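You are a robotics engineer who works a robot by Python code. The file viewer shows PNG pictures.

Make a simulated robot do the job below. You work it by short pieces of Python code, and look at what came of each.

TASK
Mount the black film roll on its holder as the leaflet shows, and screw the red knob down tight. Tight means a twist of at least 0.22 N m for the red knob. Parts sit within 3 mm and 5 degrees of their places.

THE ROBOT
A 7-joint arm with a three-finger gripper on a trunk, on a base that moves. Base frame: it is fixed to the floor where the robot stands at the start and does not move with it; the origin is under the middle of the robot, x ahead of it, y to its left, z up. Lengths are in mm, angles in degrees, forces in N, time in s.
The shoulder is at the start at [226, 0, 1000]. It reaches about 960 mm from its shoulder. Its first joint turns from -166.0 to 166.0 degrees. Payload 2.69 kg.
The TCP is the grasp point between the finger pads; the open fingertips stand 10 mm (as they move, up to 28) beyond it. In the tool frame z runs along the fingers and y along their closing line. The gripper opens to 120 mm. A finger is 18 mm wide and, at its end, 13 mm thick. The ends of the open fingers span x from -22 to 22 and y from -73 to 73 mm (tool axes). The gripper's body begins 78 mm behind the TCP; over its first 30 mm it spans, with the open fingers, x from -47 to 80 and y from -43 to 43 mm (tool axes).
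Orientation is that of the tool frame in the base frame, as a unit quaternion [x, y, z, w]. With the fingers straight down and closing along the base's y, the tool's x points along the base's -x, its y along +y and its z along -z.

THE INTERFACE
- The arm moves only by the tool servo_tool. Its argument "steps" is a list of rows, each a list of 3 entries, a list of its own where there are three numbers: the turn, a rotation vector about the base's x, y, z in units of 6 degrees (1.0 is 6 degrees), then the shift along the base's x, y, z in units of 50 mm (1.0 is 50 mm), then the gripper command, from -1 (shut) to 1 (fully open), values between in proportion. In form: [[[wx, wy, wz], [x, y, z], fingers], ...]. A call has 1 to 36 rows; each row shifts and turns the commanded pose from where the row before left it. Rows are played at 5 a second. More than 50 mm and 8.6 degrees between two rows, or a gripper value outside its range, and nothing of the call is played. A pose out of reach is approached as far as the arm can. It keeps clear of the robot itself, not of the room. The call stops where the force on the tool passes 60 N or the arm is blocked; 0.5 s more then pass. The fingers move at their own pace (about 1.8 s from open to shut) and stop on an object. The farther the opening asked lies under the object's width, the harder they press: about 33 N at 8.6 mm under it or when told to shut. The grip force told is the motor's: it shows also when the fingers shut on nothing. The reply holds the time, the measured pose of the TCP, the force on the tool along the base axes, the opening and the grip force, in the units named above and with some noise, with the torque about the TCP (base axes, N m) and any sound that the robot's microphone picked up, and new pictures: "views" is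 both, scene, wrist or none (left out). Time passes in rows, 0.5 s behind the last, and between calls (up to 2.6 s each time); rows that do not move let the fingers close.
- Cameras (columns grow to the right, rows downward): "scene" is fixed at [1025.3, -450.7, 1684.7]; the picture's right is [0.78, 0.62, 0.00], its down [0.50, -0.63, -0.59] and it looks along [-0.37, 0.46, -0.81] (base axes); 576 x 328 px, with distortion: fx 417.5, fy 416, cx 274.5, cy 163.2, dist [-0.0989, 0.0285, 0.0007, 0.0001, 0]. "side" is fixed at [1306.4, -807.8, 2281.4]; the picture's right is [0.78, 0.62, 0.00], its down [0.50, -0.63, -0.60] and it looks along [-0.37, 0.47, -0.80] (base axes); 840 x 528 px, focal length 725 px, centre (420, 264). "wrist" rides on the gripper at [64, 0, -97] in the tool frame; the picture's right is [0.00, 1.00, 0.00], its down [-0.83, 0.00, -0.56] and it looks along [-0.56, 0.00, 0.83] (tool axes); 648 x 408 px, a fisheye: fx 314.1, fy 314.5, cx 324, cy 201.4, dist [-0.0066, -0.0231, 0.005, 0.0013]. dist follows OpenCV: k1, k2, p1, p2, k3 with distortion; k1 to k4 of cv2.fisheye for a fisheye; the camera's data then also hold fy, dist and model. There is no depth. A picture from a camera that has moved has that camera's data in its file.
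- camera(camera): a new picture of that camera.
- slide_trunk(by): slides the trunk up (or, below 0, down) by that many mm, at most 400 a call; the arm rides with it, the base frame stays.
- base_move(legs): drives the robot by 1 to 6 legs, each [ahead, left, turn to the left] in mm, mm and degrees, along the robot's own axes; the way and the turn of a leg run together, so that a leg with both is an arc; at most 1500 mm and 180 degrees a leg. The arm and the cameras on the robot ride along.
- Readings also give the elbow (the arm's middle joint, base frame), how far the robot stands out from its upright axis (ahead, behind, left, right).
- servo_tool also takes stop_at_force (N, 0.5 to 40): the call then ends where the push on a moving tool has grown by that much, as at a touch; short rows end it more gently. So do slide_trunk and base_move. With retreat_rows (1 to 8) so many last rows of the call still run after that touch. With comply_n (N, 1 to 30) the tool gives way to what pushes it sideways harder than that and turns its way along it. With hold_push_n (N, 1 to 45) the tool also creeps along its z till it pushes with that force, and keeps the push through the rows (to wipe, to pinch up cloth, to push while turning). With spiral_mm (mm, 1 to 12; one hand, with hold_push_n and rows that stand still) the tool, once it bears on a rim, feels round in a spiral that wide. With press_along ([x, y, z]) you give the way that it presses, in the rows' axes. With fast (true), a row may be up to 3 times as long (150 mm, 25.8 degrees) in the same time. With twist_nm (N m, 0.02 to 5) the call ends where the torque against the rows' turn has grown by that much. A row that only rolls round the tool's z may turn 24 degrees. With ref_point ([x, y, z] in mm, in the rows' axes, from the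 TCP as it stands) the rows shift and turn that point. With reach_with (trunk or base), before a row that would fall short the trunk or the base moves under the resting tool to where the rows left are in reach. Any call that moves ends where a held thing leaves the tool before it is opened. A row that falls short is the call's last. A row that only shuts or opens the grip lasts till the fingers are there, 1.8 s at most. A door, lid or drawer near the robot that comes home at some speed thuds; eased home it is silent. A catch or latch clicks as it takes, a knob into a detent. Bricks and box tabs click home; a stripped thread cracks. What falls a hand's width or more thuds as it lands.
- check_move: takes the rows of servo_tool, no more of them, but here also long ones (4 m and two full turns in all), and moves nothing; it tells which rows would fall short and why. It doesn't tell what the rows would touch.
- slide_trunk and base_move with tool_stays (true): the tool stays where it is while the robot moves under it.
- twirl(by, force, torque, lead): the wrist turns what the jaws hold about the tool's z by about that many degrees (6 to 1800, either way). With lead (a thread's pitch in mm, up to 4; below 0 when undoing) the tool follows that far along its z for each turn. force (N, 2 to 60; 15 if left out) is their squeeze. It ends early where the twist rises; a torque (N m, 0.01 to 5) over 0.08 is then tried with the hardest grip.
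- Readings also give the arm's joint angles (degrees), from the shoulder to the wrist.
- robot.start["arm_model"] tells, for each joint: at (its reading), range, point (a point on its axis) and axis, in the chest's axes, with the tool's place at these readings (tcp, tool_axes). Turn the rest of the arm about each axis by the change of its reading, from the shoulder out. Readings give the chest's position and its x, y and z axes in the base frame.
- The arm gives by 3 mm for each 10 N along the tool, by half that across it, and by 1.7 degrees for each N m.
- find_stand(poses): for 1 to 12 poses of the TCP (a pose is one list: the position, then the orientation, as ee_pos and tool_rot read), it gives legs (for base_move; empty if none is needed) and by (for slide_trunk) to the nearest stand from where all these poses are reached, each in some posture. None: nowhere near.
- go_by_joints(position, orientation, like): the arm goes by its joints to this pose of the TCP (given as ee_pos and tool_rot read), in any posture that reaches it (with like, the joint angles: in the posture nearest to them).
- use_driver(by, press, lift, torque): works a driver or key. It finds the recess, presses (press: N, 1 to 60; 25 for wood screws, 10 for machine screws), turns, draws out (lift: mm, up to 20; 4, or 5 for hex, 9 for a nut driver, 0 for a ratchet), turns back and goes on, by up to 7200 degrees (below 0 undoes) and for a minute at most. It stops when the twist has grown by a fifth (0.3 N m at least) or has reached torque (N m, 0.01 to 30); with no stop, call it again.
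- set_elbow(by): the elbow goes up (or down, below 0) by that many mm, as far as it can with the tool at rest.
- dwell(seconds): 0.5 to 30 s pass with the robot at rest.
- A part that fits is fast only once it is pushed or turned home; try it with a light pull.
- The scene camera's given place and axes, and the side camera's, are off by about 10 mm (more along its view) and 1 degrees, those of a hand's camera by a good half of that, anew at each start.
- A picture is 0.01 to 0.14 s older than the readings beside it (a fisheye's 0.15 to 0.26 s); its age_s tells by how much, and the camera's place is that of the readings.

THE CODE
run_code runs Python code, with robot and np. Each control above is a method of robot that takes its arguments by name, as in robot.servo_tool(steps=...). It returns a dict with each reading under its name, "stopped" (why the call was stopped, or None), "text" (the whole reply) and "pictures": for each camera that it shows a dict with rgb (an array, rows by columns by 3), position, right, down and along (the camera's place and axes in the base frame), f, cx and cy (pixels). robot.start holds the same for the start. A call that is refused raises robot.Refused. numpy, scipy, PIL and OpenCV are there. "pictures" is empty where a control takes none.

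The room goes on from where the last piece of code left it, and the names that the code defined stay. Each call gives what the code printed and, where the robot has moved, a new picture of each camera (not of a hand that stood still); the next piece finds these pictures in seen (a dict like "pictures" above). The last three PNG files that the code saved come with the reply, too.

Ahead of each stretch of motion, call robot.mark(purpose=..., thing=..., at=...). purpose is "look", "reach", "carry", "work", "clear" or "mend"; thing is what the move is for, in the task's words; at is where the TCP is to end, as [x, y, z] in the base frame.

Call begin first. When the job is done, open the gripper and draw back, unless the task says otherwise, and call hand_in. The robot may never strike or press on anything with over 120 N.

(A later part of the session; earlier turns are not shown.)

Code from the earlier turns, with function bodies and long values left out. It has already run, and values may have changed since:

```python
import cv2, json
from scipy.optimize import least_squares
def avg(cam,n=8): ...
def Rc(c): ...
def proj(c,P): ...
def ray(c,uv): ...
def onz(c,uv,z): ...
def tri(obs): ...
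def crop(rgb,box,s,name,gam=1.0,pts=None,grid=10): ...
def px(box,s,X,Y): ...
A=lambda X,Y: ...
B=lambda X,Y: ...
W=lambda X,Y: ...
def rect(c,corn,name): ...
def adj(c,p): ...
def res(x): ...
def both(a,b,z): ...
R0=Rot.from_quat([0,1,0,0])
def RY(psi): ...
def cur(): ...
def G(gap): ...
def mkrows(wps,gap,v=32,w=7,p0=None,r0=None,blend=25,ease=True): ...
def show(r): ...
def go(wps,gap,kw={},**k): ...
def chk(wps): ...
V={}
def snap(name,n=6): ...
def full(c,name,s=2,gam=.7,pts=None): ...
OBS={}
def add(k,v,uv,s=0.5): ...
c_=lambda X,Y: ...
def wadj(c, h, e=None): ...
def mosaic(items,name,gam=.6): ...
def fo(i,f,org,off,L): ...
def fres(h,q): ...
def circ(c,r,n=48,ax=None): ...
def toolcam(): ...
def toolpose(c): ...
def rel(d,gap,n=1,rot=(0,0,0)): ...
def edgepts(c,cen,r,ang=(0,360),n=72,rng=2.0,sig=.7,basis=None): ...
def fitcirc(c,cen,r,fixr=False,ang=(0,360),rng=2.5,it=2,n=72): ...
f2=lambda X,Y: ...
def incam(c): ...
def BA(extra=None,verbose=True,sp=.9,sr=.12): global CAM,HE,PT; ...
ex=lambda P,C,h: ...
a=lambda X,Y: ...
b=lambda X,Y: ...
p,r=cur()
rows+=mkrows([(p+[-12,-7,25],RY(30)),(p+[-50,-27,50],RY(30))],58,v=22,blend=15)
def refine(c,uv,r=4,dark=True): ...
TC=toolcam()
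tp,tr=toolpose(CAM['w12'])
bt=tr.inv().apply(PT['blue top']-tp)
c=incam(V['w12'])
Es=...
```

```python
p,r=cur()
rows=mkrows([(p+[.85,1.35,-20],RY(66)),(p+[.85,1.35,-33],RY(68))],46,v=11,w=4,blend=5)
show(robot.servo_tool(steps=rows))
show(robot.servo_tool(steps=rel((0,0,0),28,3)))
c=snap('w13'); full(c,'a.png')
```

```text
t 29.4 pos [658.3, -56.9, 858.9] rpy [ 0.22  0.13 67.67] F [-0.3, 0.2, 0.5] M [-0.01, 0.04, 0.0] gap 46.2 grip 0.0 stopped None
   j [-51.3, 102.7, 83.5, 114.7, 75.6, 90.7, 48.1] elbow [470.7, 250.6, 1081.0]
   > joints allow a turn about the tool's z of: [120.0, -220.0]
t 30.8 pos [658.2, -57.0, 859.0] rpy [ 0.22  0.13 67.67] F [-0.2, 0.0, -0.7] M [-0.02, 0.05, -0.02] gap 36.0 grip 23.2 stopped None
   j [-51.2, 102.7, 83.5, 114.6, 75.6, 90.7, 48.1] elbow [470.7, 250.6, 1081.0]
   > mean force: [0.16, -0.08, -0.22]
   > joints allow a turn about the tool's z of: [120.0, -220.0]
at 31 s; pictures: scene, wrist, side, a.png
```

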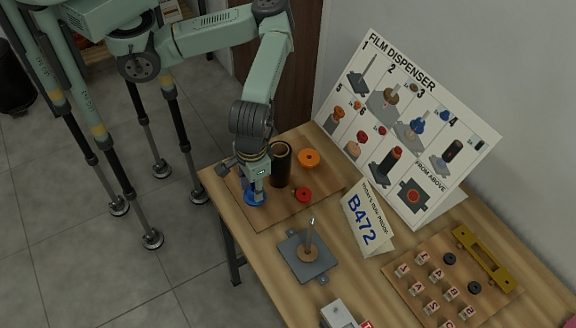

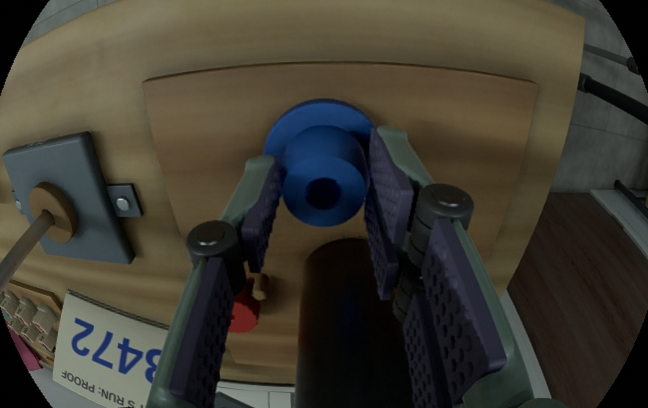

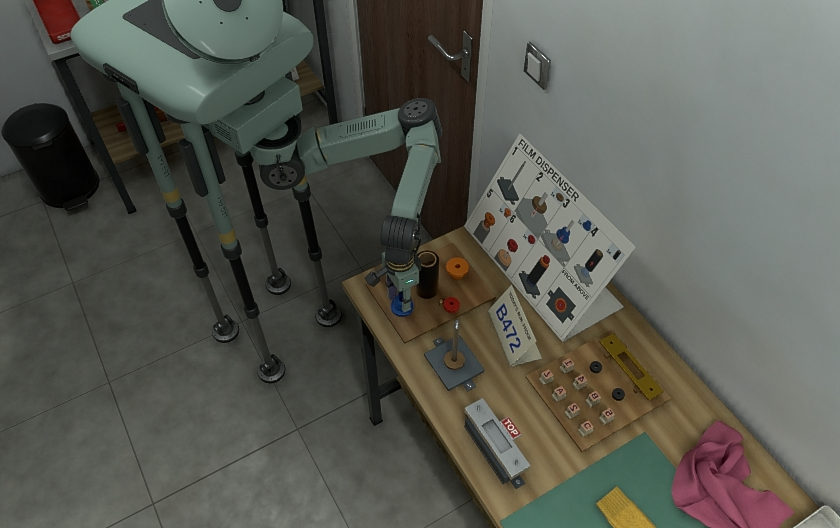

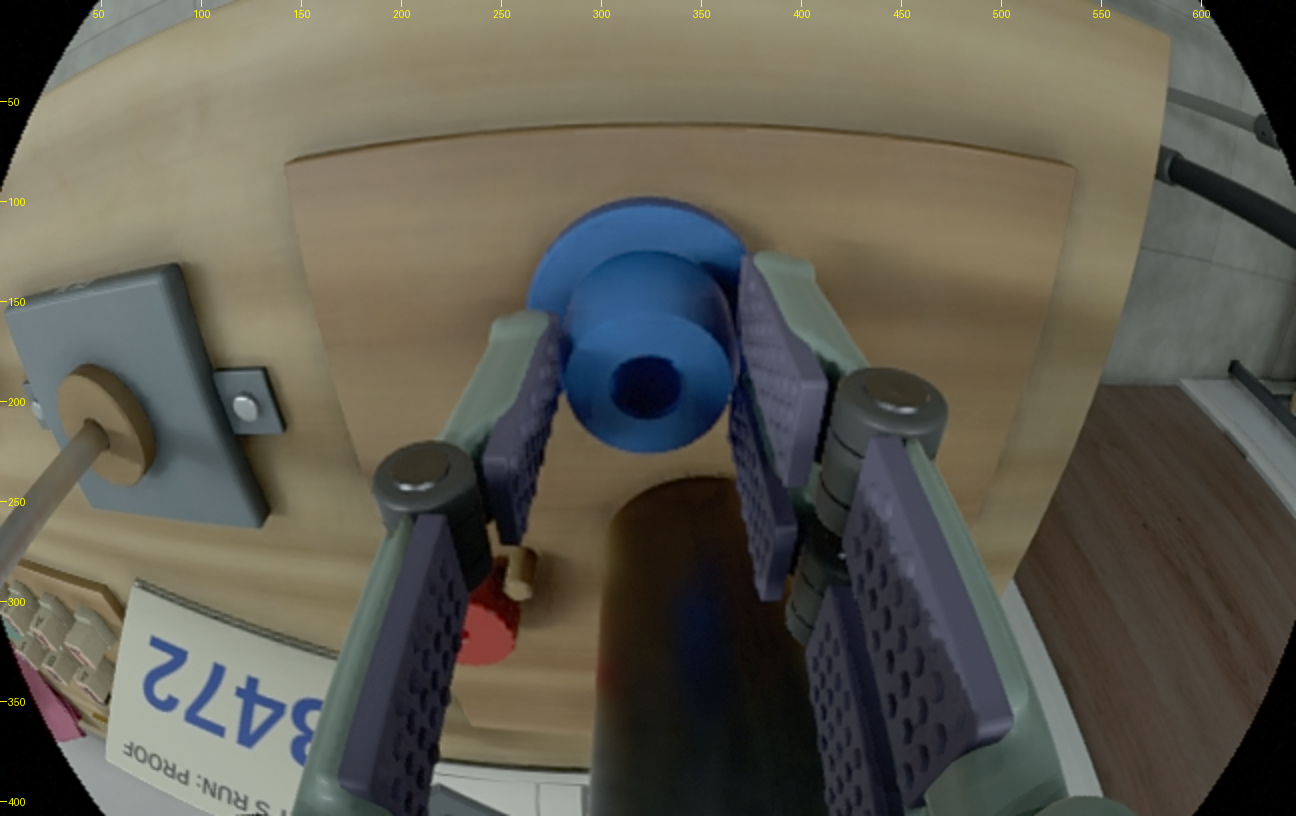

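```python
def bluepose(v,z0=10.5):
    c=incam(V[v]); Es=[]; out=[]
    c0=onz(TC,(323.2,193.5),z0)
    for z,r,ang in [(z0,15.7,(110,250)),(z0+28,28,(-60,60)),(z0+28,18.7,(-60,60))]:
        cen,r,e,E=fitcirc(c,(c0[0],c0[1],z),r,ang=ang,rng=3); print(cen.round(2),round(r,2),round(e,2)); Es+=list(E)
    return Es
Es=bluepose('w13')
robot.mark(purpose='carry',thing='blue cone',at=[850,-101,913])
p,r=cur(); TIP=PT['tip'].copy()
tgt=TIP+[0,0,5]-RY(30).apply([1.5,0,48])+[.7,.5,1.5]; print(tgt)
go([(p+[0,-3,50],RY(68)),((690,-95,1010),RY(60)),((790,-105,1062),RY(38)),(tgt+[0,0,18],RY(30)),(tgt,RY(30))],28,blend=25)
c=snap('w14'); Es=bluepose('w14'); crop(c['rgb'],(240,0,410,240),5,'a.png',.6,pts=Es)
```

```text
[ 2.13 -0.1  10.5 ] 15.56 0.02
[ 0.91 -0.14 38.5 ] 28.1 0.02
[ 0.84 -0.2  38.5 ] 18.36 0.07
[ 849.84891646 -100.81619019 1039.52653772]
t 34.3 pos [851.4, -100.7, 1037.8] rpy [ 0.05 -0.25 30.13] F [1.2, 0.2, -1.0] M [-0.01, 0.04, -0.02] gap 36.0 grip 23.6 stopped None
   j [-16.0, 112.1, 81.7, 46.6, 79.0, 110.7, 115.8] elbow [555.9, 58.2, 1138.5]
   > joints allow a turn about the tool's z of: [50.0, -290.0]
[ 1.68 -0.12 10.5 ] 15.34 0.03
[ 5.27 -0.16 38.5 ] 25.72 0.02
[ 4.72 -0.15 38.5 ] 15.8 0.24
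at 34 s; pictures: scene, wrist, side, a.png
```

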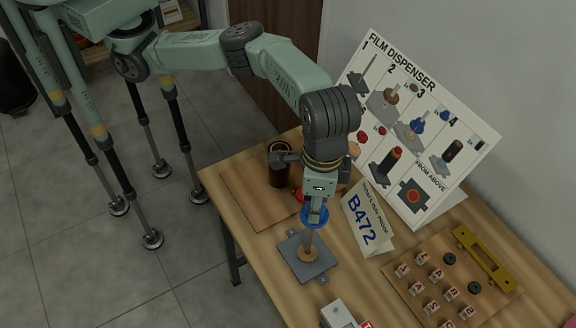

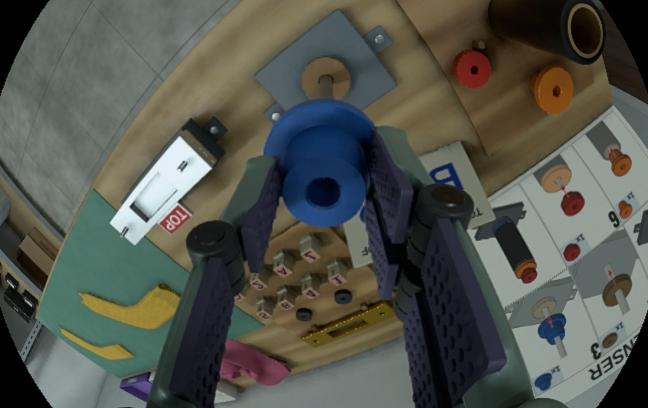

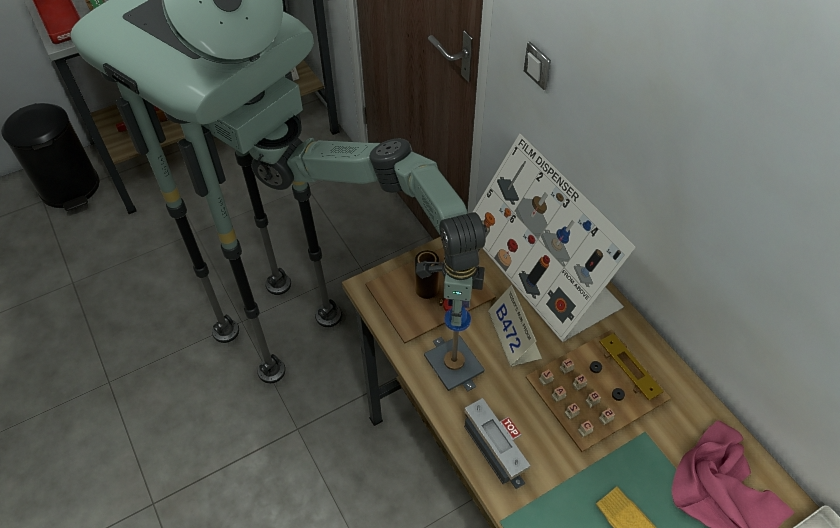

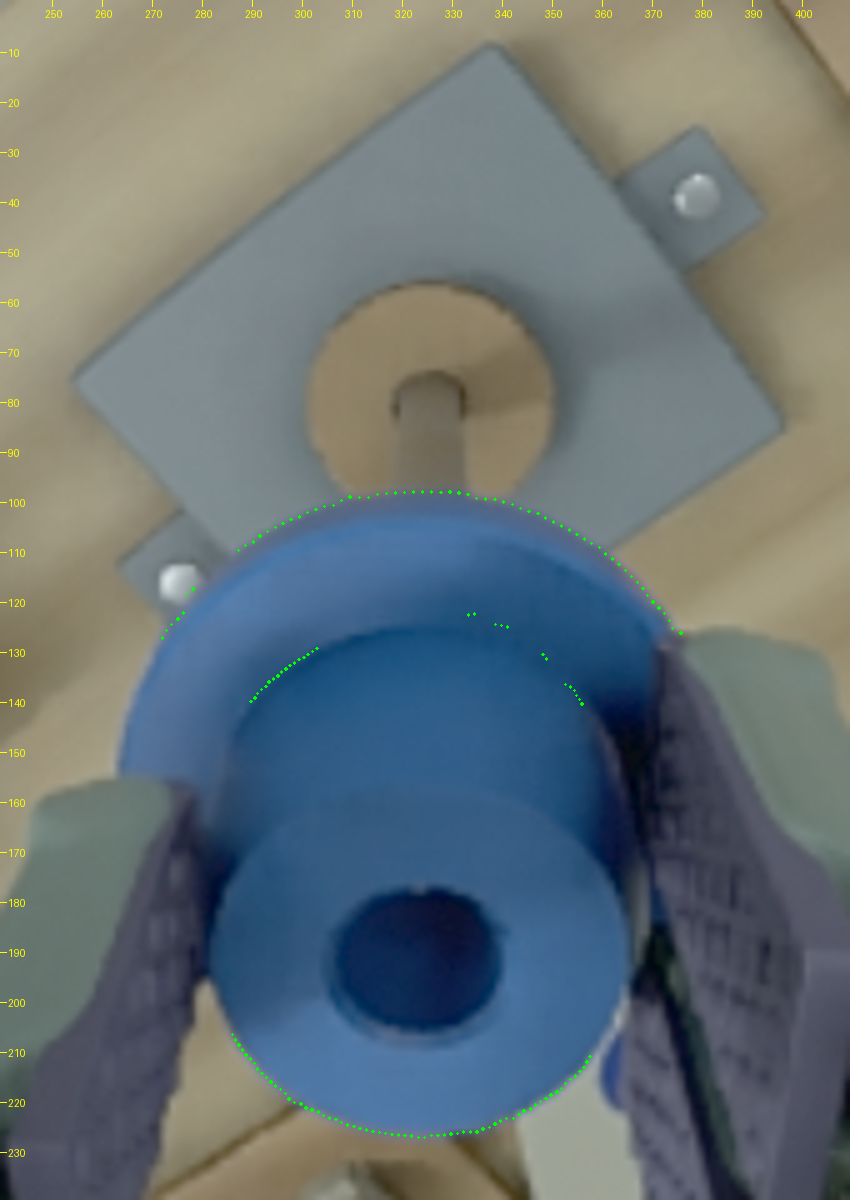

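```python
def gray(v):
    c=V[v]
    if 'g' not in c: c['g']=cv2.GaussianBlur(c['rgb'].astype(np.float32).mean(2),(0,0),.6)
    return c['g']
MASK=np.ones((408,648),np.uint8)
cv2.fillPoly(MASK,[np.array([(125,408),(140,230),(210,150),(262,145),(262,110),(325,90),(385,110),(400,118),(440,122),(520,185),(520,240),(560,408),(405,408),(385,300),(375,235),(270,235),(245,290),(222,300),(222,408)])],0)
yy,xx=np.mgrid[:408,:648]; MASK[np.hypot(xx-324,yy-201)>318]=0; MASK[:9]=0; MASK[-9:]=0
def cam(v): return CAM[v] if v in CAM else wadj(V[v],HE)
def track(vr,uv,P,vt,h=6,srch=7):
    cr,ct=cam(vr),cam(vt)
    Q=[onz(cr,np.array(uv)+d,P[2]) for d in ([0,0],[1,0],[0,1])]; q=proj(ct,Q); J=np.c_[q[1]-q[0],q[2]-q[0]]; u0=proj(ct,P)[0]
    if not(8<u0[0]<640 and 8<u0[1]<400) or not MASK[int(u0[1]),int(u0[0])]: return None
    T=cv2.getRectSubPix(gray(vr),(2*h+1,2*h+1),tuple(map(float,uv))); n=h+srch
    M=np.c_[J,u0-J@[n,n]]; I=cv2.warpAffine(gray(vt),M,(2*n+1,2*n+1),flags=cv2.INTER_CUBIC|cv2.WARP_INVERSE_MAP)
    Rr=cv2.matchTemplate(I,T,cv2.TM_CCOEFF_NORMED); j,i=np.unravel_index(Rr.argmax(),Rr.shape)
    if Rr[j,i]<.9 or not(0<i<2*srch and 0<j<2*srch): return None
    g=np.array([Rr[j,i+1]-Rr[j,i-1],Rr[j+1,i]-Rr[j-1,i]])/2; xy=(Rr[j+1,i+1]+Rr[j-1,i-1]-Rr[j+1,i-1]-Rr[j-1,i+1])/4
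    H=np.array([[Rr[j,i+1]+Rr[j,i-1]-2*Rr[j,i],xy],[xy,Rr[j+1,i]+Rr[j-1,i]-2*Rr[j,i]]])
    d=-np.linalg.solve(H,g)
    if np.abs(d).max()>1: return None
    return u0+J@(np.array([i,j])-srch+d)
m=cv2.erode(MASK,np.ones((9,9)))
F=cv2.goodFeaturesToTrack(gray('w7'),170,.012,9,mask=m,blockSize=5)[:,0]
FT=[]
for uv in F:
    P=onz(cam('w7'),uv,815); ob={'w7':uv.astype(float)}
    for v in ('w8','w9','w6','w14','w10','w5','w11'):
        u=track('w7',uv,P,v)
        if u is not None:
            ob[v]=u
            if len(ob)>=4 and v in('w10','w5','w11'): P=tri([(cam(k),x) for k,x in ob.items()])[0]
    if len(ob)>=6: FT.append((tri([(cam(k),x) for k,x in ob.items()])[0],ob))
print(len(F),len(FT))
from scipy.sparse import lil_matrix
VS=['w5','w6','w7','w8','w9','w10','w11','w14']
tipobs={'w5':OBS['tip']['w5'][0],'w11':OBS['tip']['w11'][0],'w7':proj(TC,(2.12,.49,6.5))[0],'w8':proj(TC,(1.48,.57,5))[0],'w9':px((260,70),6,1167-780,911)}
FT.append((PT['tip'].copy(),tipobs))
def BA2():
    global FP,CAM2
    idx={v:[i for i,(P,ob) in enumerate(FT) if v in ob] for v in VS}; uvs={v:np.array([FT[i][1][v] for i in idx[v]]) for v in VS}; n0=6*len(VS)
    cams=lambda x:{v:wadj(V[v],HE,x[6*i:6*i+6]) for i,v in enumerate(VS)}
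    def res(x):
        C=cams(x); P=x[n0:].reshape(-1,3)
        return np.concatenate([x[:n0]/np.tile([1,1,1,.2,.2,.2],len(VS))]+[((proj(C[v],P[idx[v]])-uvs[v])/.2).ravel() for v in VS])
    o=least_squares(res,np.r_[np.zeros(n0),np.concatenate([f[0] for f in FT])],loss='soft_l1',max_nfev=30)
    CAM2=cams(o.x); FP=o.x[n0:].reshape(-1,3); print('med',np.median(np.abs(o.fun))*.2)
BA2(); T2=FP[-1]; print(T2)
for v in VS:
    tp,tr=toolpose(CAM2[v]); print(v,tp.round(1),V[v]['tcp'],(tr*R0.inv()).as_euler('xyz',degrees=True).round(2),'tip in tool',tr.inv().apply(T2-tp).round(2),'shoulder',tr.inv().apply(T2-[0,0,24]-tp).round(2))
```

```text
147 80
med 0.08925401372789565
[ 849.53784197 -101.36621277  983.76025152]
w5 [ 796.5 -120.2 1038.6] [ 797.2 -119.6 1040.5] [ 0.18  0.27 29.89] tip in tool [-55.6  -10.24  54.56] shoulder [-55.71 -10.31  78.56]
w6 [ 852.4 -101.1 1018.2] [ 852.6 -100.  1018.2] [ 0.22 -0.16 30.32] tip in tool [ 2.69  1.06 34.44] shoulder [ 2.76  0.97 58.44]
w7 [ 850.1 -101.6  993.1] [ 849.4 -100.9  991.6] [-0.4   0.23 29.84] tip in tool [0.31 0.53 9.3 ] shoulder [ 0.21  0.69 33.3 ]
w8 [ 850.1 -101.6  990.4] [ 849.2 -100.6  990.9] [-0.55 -0.1  29.8 ] tip in tool [0.42 0.57 6.63] shoulder [ 0.46  0.79 30.63]
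w9 [ 850.9 -100.9  978. ] [ 851.  -101.3  978.4] [-0.53 -0.05 29.81] tip in tool [ 1.39  0.15 -5.81] shoulder [ 1.41  0.37 18.19]
w10 [ 850.7 -101.2  910.8] [ 849.4 -101.5  913.2] [-0.46 -0.23 29.8 ] tip in tool [  0.83  -0.15 -72.92] shoulder [  0.93   0.04 -48.92]
w11 [ 802.2 -126.2  959.3] [ 799.5 -126.9  962.4] [-0.08 -0.21 29.89] tip in tool [-53.51  -2.04 -24.29] shoulder [-53.42  -2.01  -0.29]
w14 [ 850.8 -101.9 1036.9] [ 851.4 -100.7 1037.8] [-0.06 -0.28 30.02] tip in tool [ 1.04  1.15 53.16] shoulder [ 1.16  1.17 77.16]
at 34 s; pictures: none, as the robot has not moved
```

```python
r=show(robot.servo_tool(steps=rel((-1.2,.9,-3),28,1)+rel((0,0,-19),28,5),stop_at_force=6))
if not r['stopped']:
    r=show(robot.servo_tool(steps=rel((0,0,-16),28,8)+rel((0,0,-87),28,18),stop_at_force=13,comply_n=2))
c=snap('w15'); full(c,'a.png')
```

```text
t 35.9 pos [849.8, -100.7, 1017.1] rpy [ 0.05 -0.25 30.13] F [-1.1, -0.9, -1.6] M [0.05, -0.02, -0.02] gap 36.0 grip 23.0 stopped None
   j [-18.2, 110.3, 81.7, 51.4, 79.0, 108.7, 113.5] elbow [556.7, 71.7, 1128.6]
   > joints allow a turn about the tool's z of: [60.0, -290.0]
t 41.6 pos [849.9, -101.5, 914.6] rpy [ 0.05 -0.25 30.13] F [-0.6, 0.0, -0.9] M [0.02, -0.02, 0.0] gap 36.0 grip 22.7 stopped None
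   j [-23.5, 102.3, 84.4, 63.9, 81.6, 100.2, 108.2] elbow [560.7, 108.9, 1078.9]
   > joints allow a turn about the tool's z of: [60.0, -290.0]
at 42 s; pictures: scene, wrist, side, a.png
```

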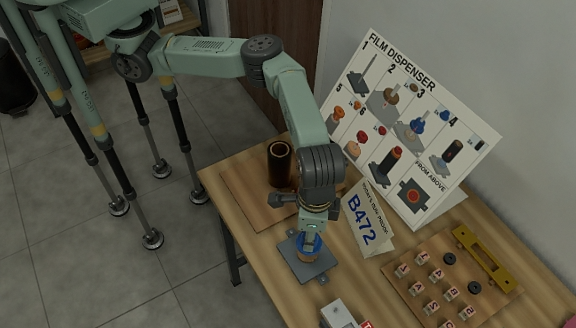

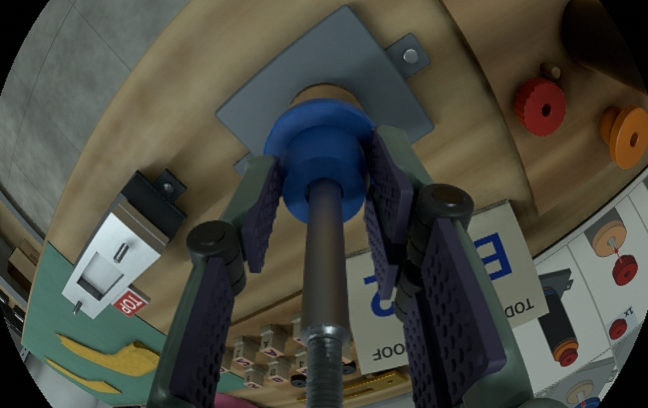

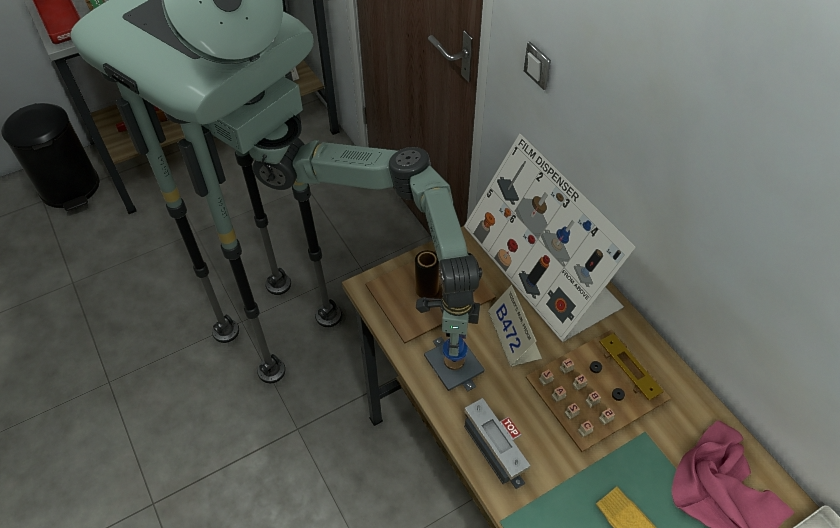

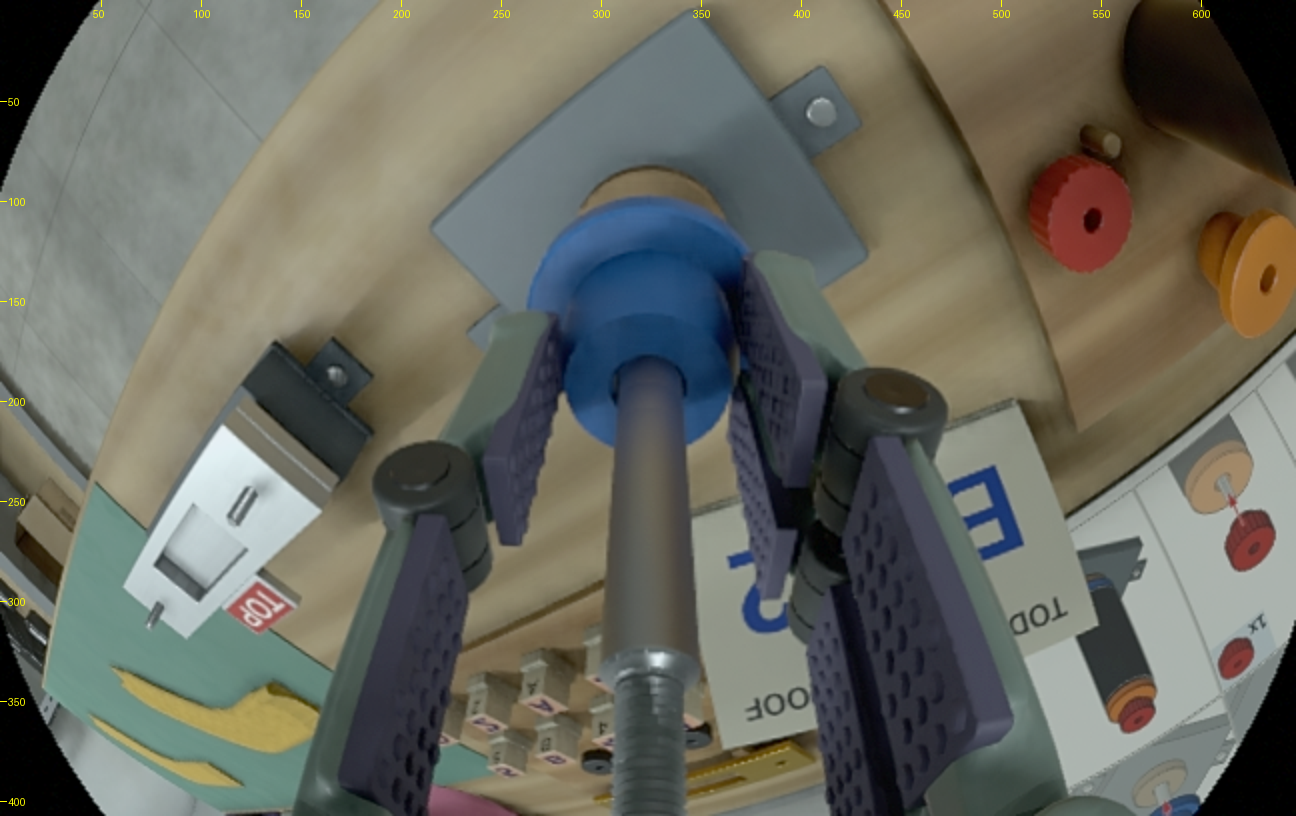

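```python
robot.mark(purpose='clear',thing='blue cone',at=[812,-120,985])
p,r=cur()
rows=rel((0,0,0),48,3)
rows+=mkrows([(p+[-10,-6,35],RY(30)),(p+[-42,-20,72],RY(30))],lambda s:48+26*s,v=24,blend=15)
show(robot.servo_tool(steps=rows))
c=snap('w16'); crop(c['rgb'],(200,40,450,330),4,'a.png',.7)
```

```text
t 44.2 pos [805.4, -121.6, 986.9] rpy [-0.41  0.23 30.16] F [0.7, 0.3, 0.6] M [0.01, -0.01, -0.02] gap 74.0 grip 0.0 stopped None
   j [-24.9, 107.9, 79.6, 69.1, 76.2, 105.3, 102.0] elbow [549.3, 114.1, 1114.8]
   > joints allow a turn about the tool's z of: [70.0, -280.0]
at 44 s; pictures: scene, wrist, side, a.png
```

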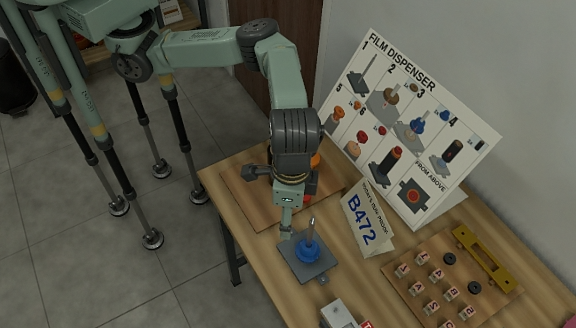

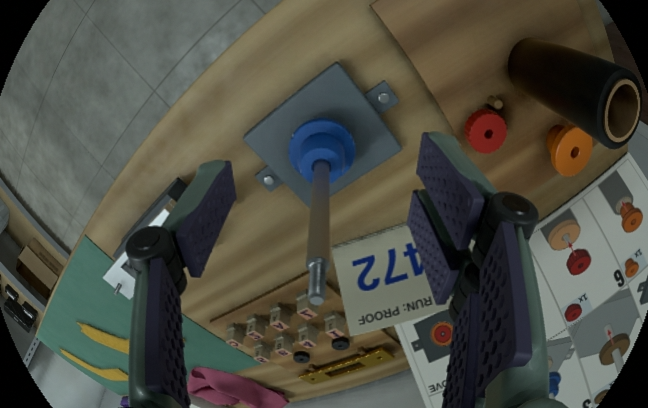

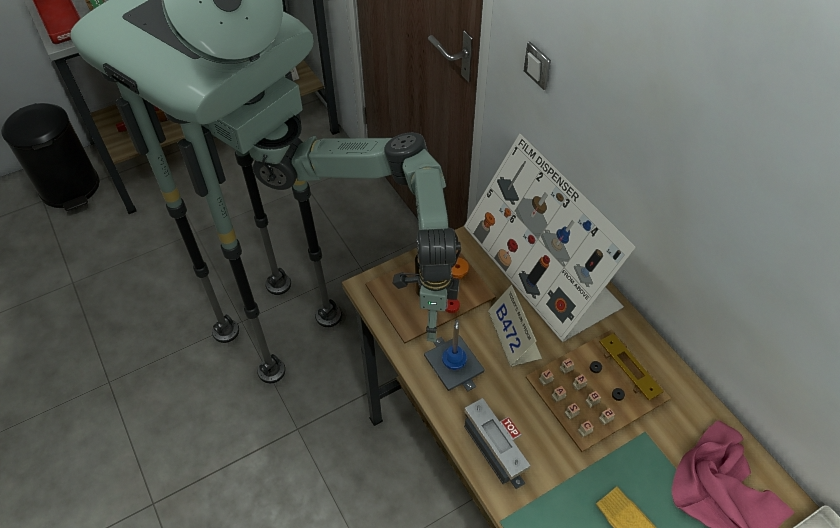

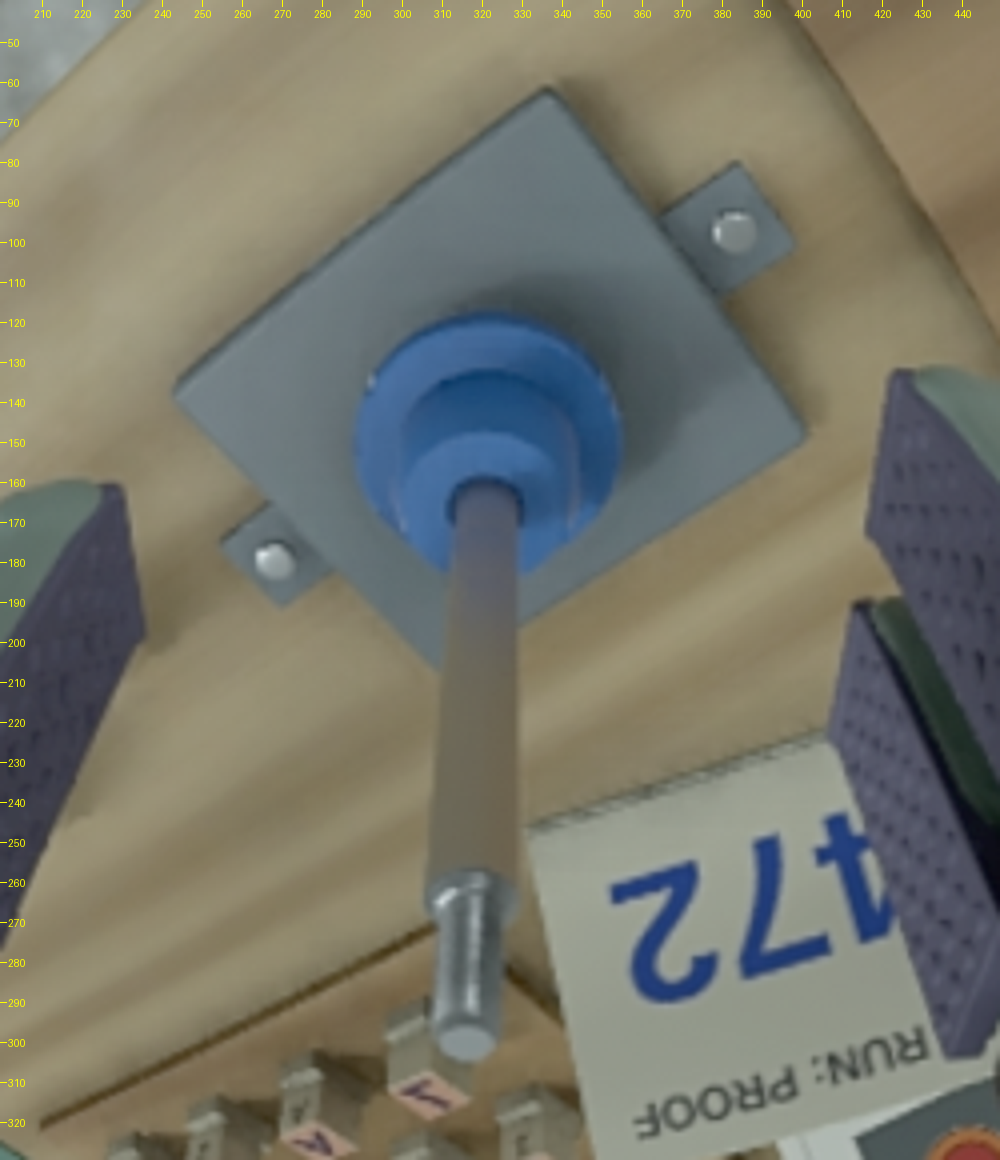

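```python
robot.mark(purpose='reach',thing='black film roll',at=[673,20,923])
go([((700,-10,995),RY(30)),((673,20.5,975),RY(30))],74,blend=20)
c=snap('w17'); full(c,'a.png')
chk([((673,20,923),RY(30)),((673,20,1000),RY(30)),((730,-20,1090),RY(30)),((790,-60,1112),RY(30)),((850,-101,1112),RY(30)),((850,-101,950),RY(30))])
```

```text
t 46.4 pos [674.5, 22.7, 973.4] rpy [ 0.02 -0.36 30.02] F [0.3, 0.2, -0.3] M [0.02, -0.05, -0.02] gap 74.0 grip 0.0 stopped None
   j [-58.9, 107.4, 71.3, 105.0, 68.2, 102.6, 98.5] elbow [430.4, 273.7, 1116.0]
   > joints allow a turn about the tool's z of: [70.0, -270.0]
every row is in reach
at 46 s; pictures: scene, wrist, side, a.png
```

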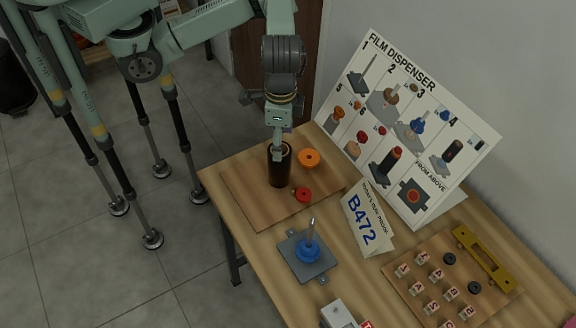

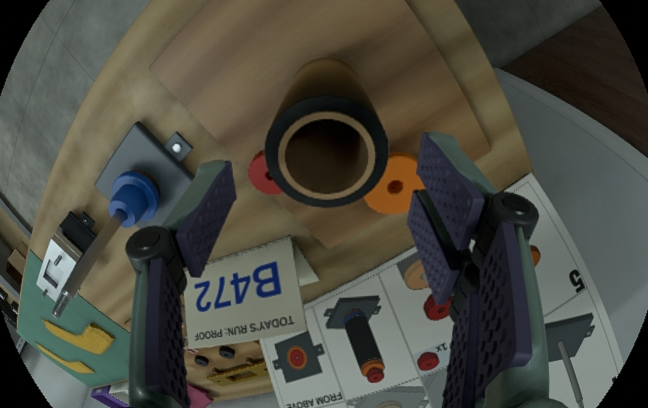

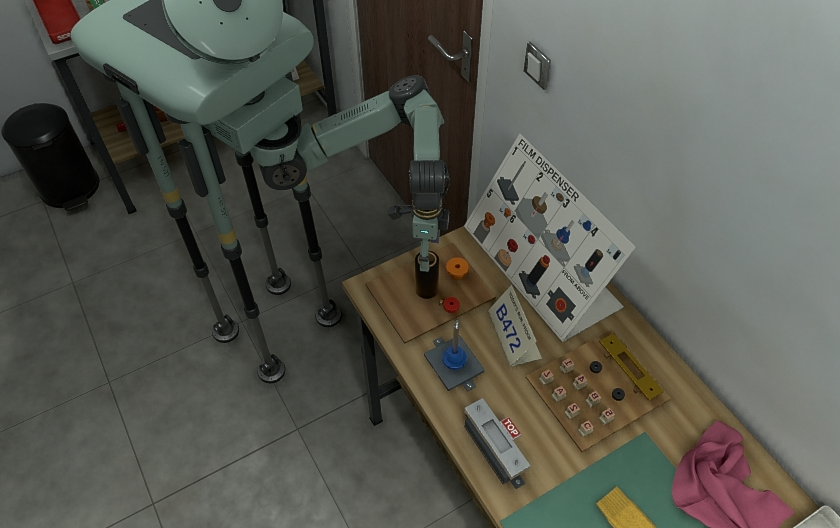

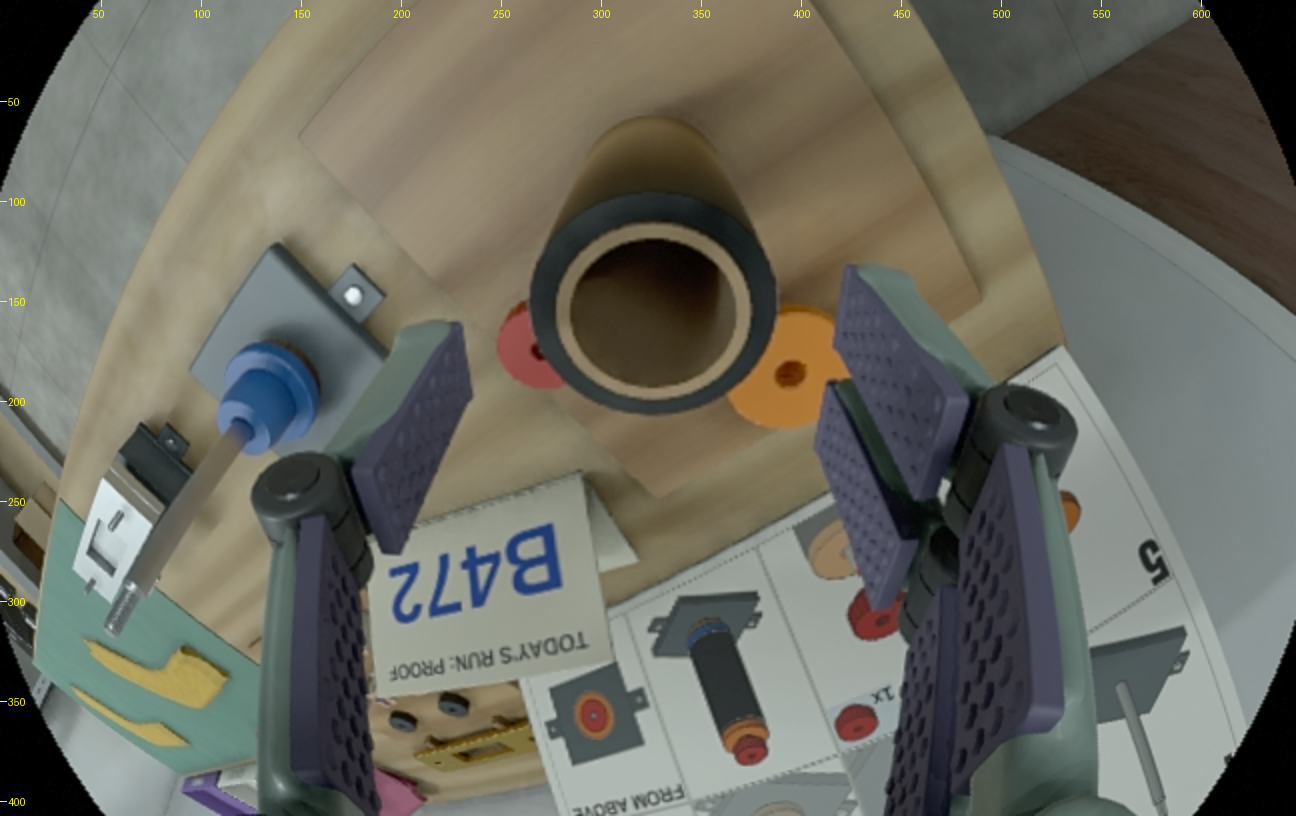

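```python
f4=lambda X,Y:px((200,40),4,X,Y)
add('tip','w16',f4(467,1041),.4); add('plate L','w16',f4(547,92),.6); add('plate near','w16',f4(174,395),.6); add('plate far','w16',f4(806,435),.6); add('screw','w16',f4(734,232)); add('screw2','w16',f4(274,559)); add('red top','w16',refine(V['w16'],(488,133),7))
mosaic([(V['w17']['rgb'],(40,280,85,325),14),(V['w17']['rgb'],(85,110,200,230),6)],'a.png',.7)
tp,tr=toolpose(wadj(V['w17'],HE)); rt=tr.inv().apply(PT['roll top']-tp); print(rt)
c=incam(V['w17']); Es=[]
c0=onz(TC,f2(653,315),rt[2])
for z,r,ang,cc in [(rt[2],19,(0,360),c0),(rt[2],22.3,(0,360),c0),(rt[2]+2,28.5,(0,360),c0),(rt[2]+126,28.5,(-70,70),c0)]:
    cen,r,e,E=fitcirc(c,(cc[0],cc[1],z),r,ang=ang,rng=3); print(cen.round(2),round(r,2),round(e,2)); Es+=list(E)
crop(c['rgb'],(245,45,425,225),5,'b.png',.55,pts=Es)
```

```text
[ 1.54663206 -0.87271435 39.11898053]
[ 2.86  1.03 39.12] 18.8 0.01
[ 2.93  1.04 39.12] 22.02 0.01
[ 2.99  1.01 41.12] 28.3 0.12
[  2.23   1.22 165.12] 30.2 0.08
at 46 s; pictures: a.png, b.png
```

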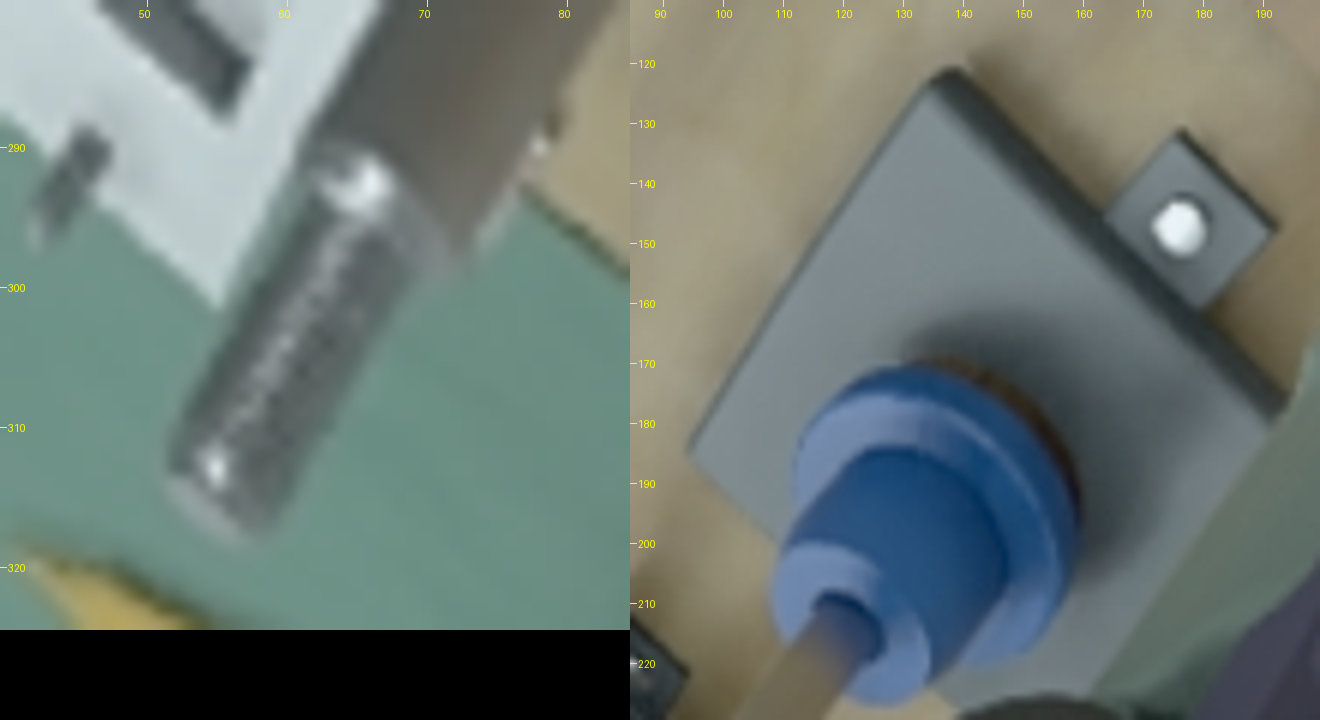

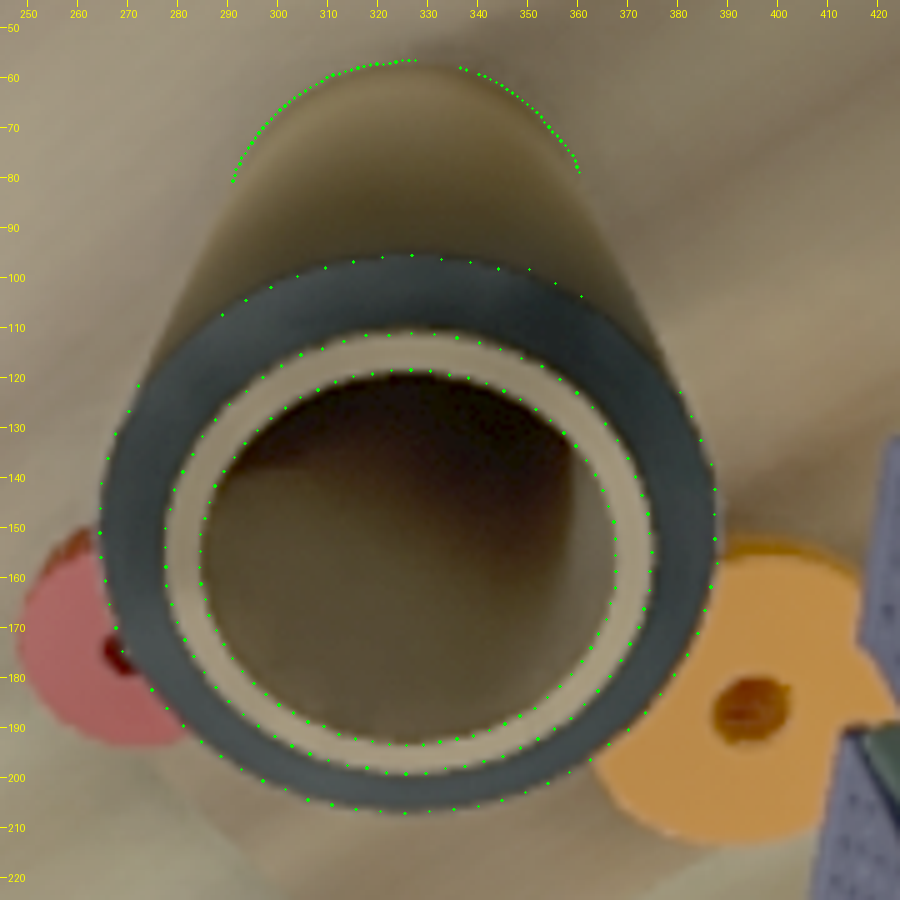

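```python
add('tip','w17',px((40,280),14,207,516),.5); add('plate L','w17',px((85,110),6,929-630,86),.7); add('plate near','w17',px((85,110),6,688-630,455),.7); add('screw','w17',px((85,110),6,1180-630,227)); add('plate far','w17',px((85,110),6,1271-630,421),.8)
add('roll top','w17',proj(TC,(2.9,1.04,39.12))[0],.4); add('orange','w17',px((245,45),5,752,711),.6); add('board c1','w17',f2(299,136),1.)
BA(ex,sr=.2,verbose=False); TC=toolcam()
for k in ('tip','rod base','roll top','orange','red top','brass','board c1'): print(k,PT[k].round(1))
tp,tr=toolpose(CAM['w17']); print(tr.inv().apply(PT['roll top']-tp))
p,r=cur()
go([(p+[-1.2,.5,-20],r),(p+[-1.2,.5,-51],r)],lambda s:74-6*s,v=16,blend=5)
show(robot.servo_tool(steps=rel((0,0,0),47,3)))
c=snap('w18'); full(c,'a.png')
```

```text
cost 100.5 HE [-0.79 -5.93  6.94 -0.12  0.19  0.28] [0.39 0.72 1.41 0.14 0.12 0.06]
tip [ 847.9 -102.1  985. ]
rod base [ 848.  -102.1  811.6]
roll top [672.5  20.8 933. ]
orange [703.2 104.4 845.3]
red top [753.6  12.9 831.4]
brass [726.7   5.8 824.8]
board c1 [ 724.3 -130.7  807.5]
[ 2.3248107   0.99070104 40.31733868]
t 47.9 pos [674.5, 21.8, 923.3] rpy [ 0.16 -0.28 30.02] F [-0.8, -0.2, 0.3] M [-0.01, 0.0, 0.02] gap 68.9 grip 0.1 stopped None
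   j [-59.5, 103.7, 75.5, 109.0, 72.4, 98.9, 97.3] elbow [433.8, 282.0, 1094.7]
   > joints allow a turn about the tool's z of: [70.0, -270.0]
t 49.5 pos [674.3, 21.8, 923.4] rpy [ 0.16 -0.28 30.02] F [-0.9, -0.1, 0.2] M [-0.01, 0.03, 0.0] gap 56.0 grip 28.4 stopped None
   j [-59.5, 103.7, 75.4, 109.1, 72.3, 98.9, 97.3] elbow [433.8, 282.0, 1094.7]
   > mean force: [-0.23, 0.13, 0.29]
   > joints allow a turn about the tool's z of: [70.0, -270.0]
at 50 s; pictures: scene, wrist, side, a.png
```

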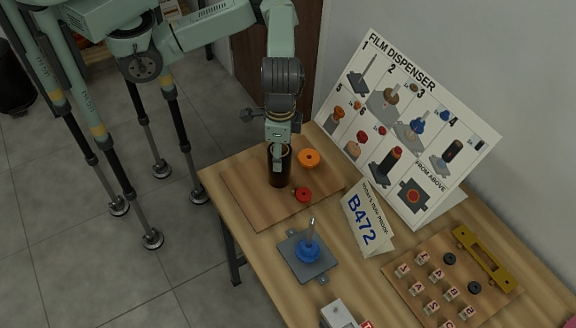

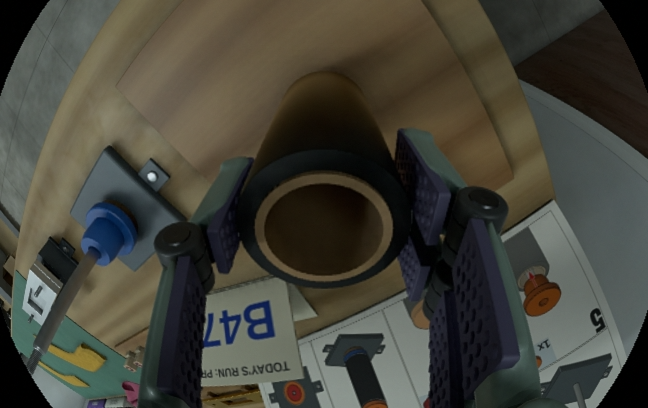

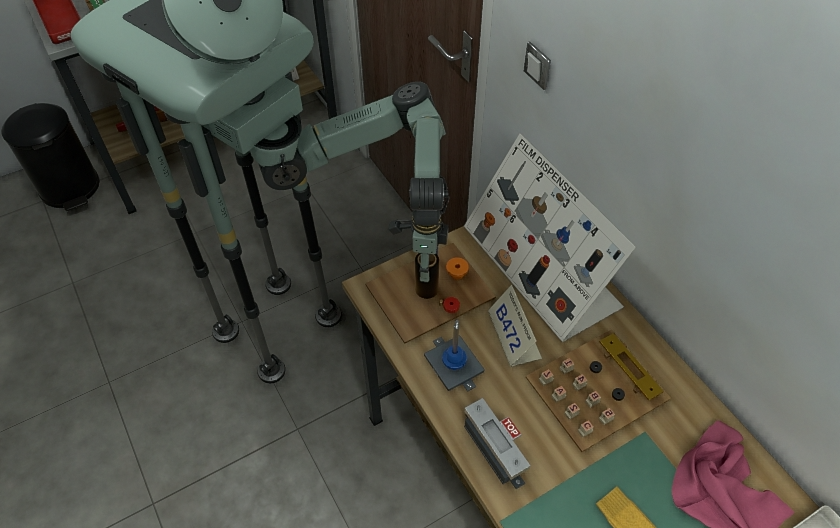

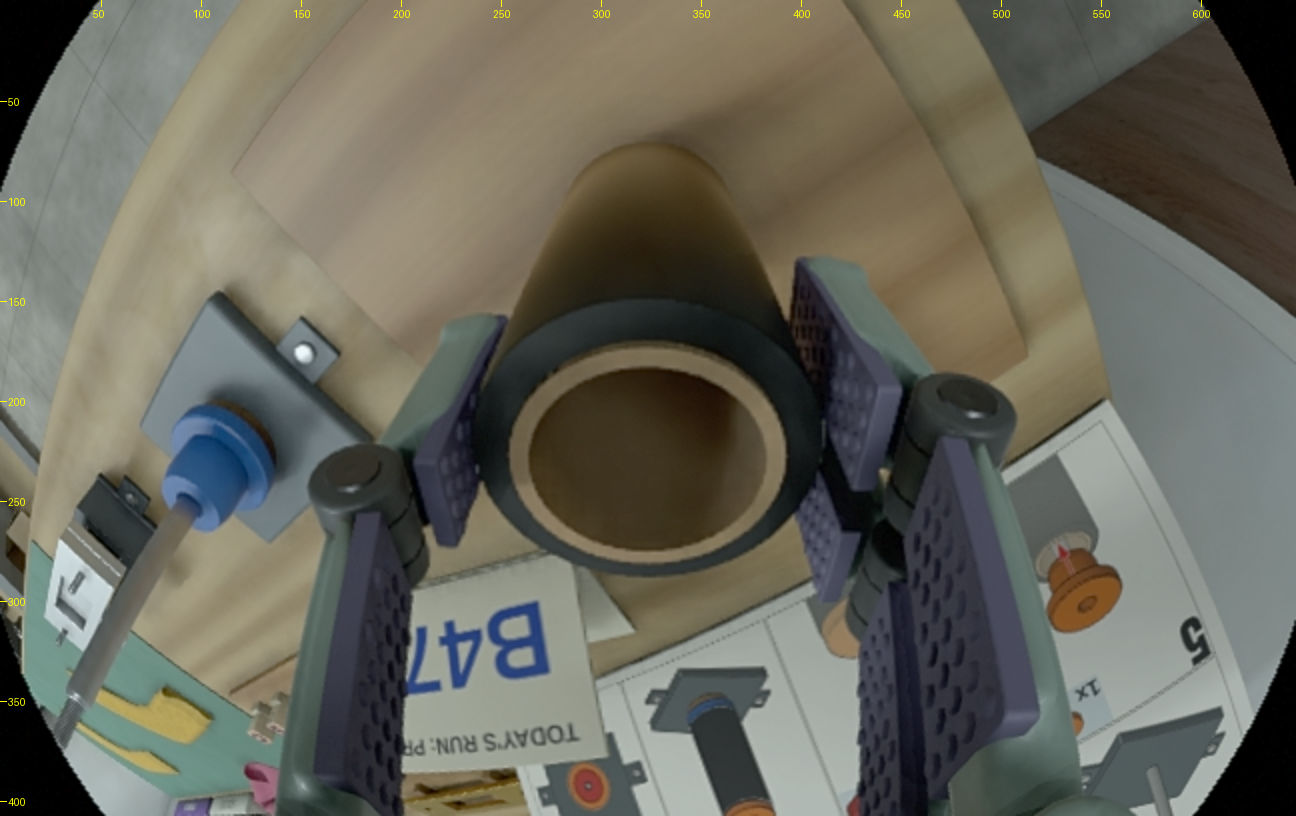

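```python
def rollpose(v):
    c=incam(V[v]); Es=[]
    for z,r,ang in [(-10.7,19,(0,360)),(-10.7,22.2,(0,360)),(115,29.5,(-70,70))]:
        cen,r,e,E=fitcirc(c,(1.5,0,z),r,ang=ang,rng=3); print(cen.round(2),round(r,2),round(e,2)); Es+=list(E)
    return Es
rollpose('w18')
robot.mark(purpose='carry',thing='black film roll',at=[850,-101,945])
p,r=cur()
rows=mkrows([(p+[0,0,60],r),((715,-10,1075),r),((785,-57,1116),r),((850.6,-101,1116),r),((850.6,-101,1100),r)],47,v=30,blend=14)
print(len(rows)); show(robot.servo_tool(steps=rows))
c=snap('w19'); Es=rollpose('w19'); full(c,'a.png',pts=Es)
```

```text
[ -0.14  -0.01 -10.7 ] 19.18 0.03
[ -0.13   0.02 -10.7 ] 22.38 0.05
[ -0.26  -0.31 115.  ] 29.91 0.02
14
t 52.7 pos [851.6, -101.1, 1099.4] rpy [ 0.38 -0.34 30.02] F [-1.0, -0.4, -1.6] M [0.01, 0.01, 0.03] gap 56.0 grip 27.8 stopped None
   j [-5.5, 121.1, 100.1, 26.7, 67.0, 113.4, 126.9] elbow [538.9, -4.0, 1180.2]
   > joints allow a turn about the tool's z of: [40.0, -300.0]
[ -0.14  -0.02 -10.7 ] 19.18 0.04
[ -0.14   0.02 -10.7 ] 22.37 0.06
[ -0.15  -0.25 115.  ] 29.67 0.13
at 53 s; pictures: scene, wrist, side, a.png
```

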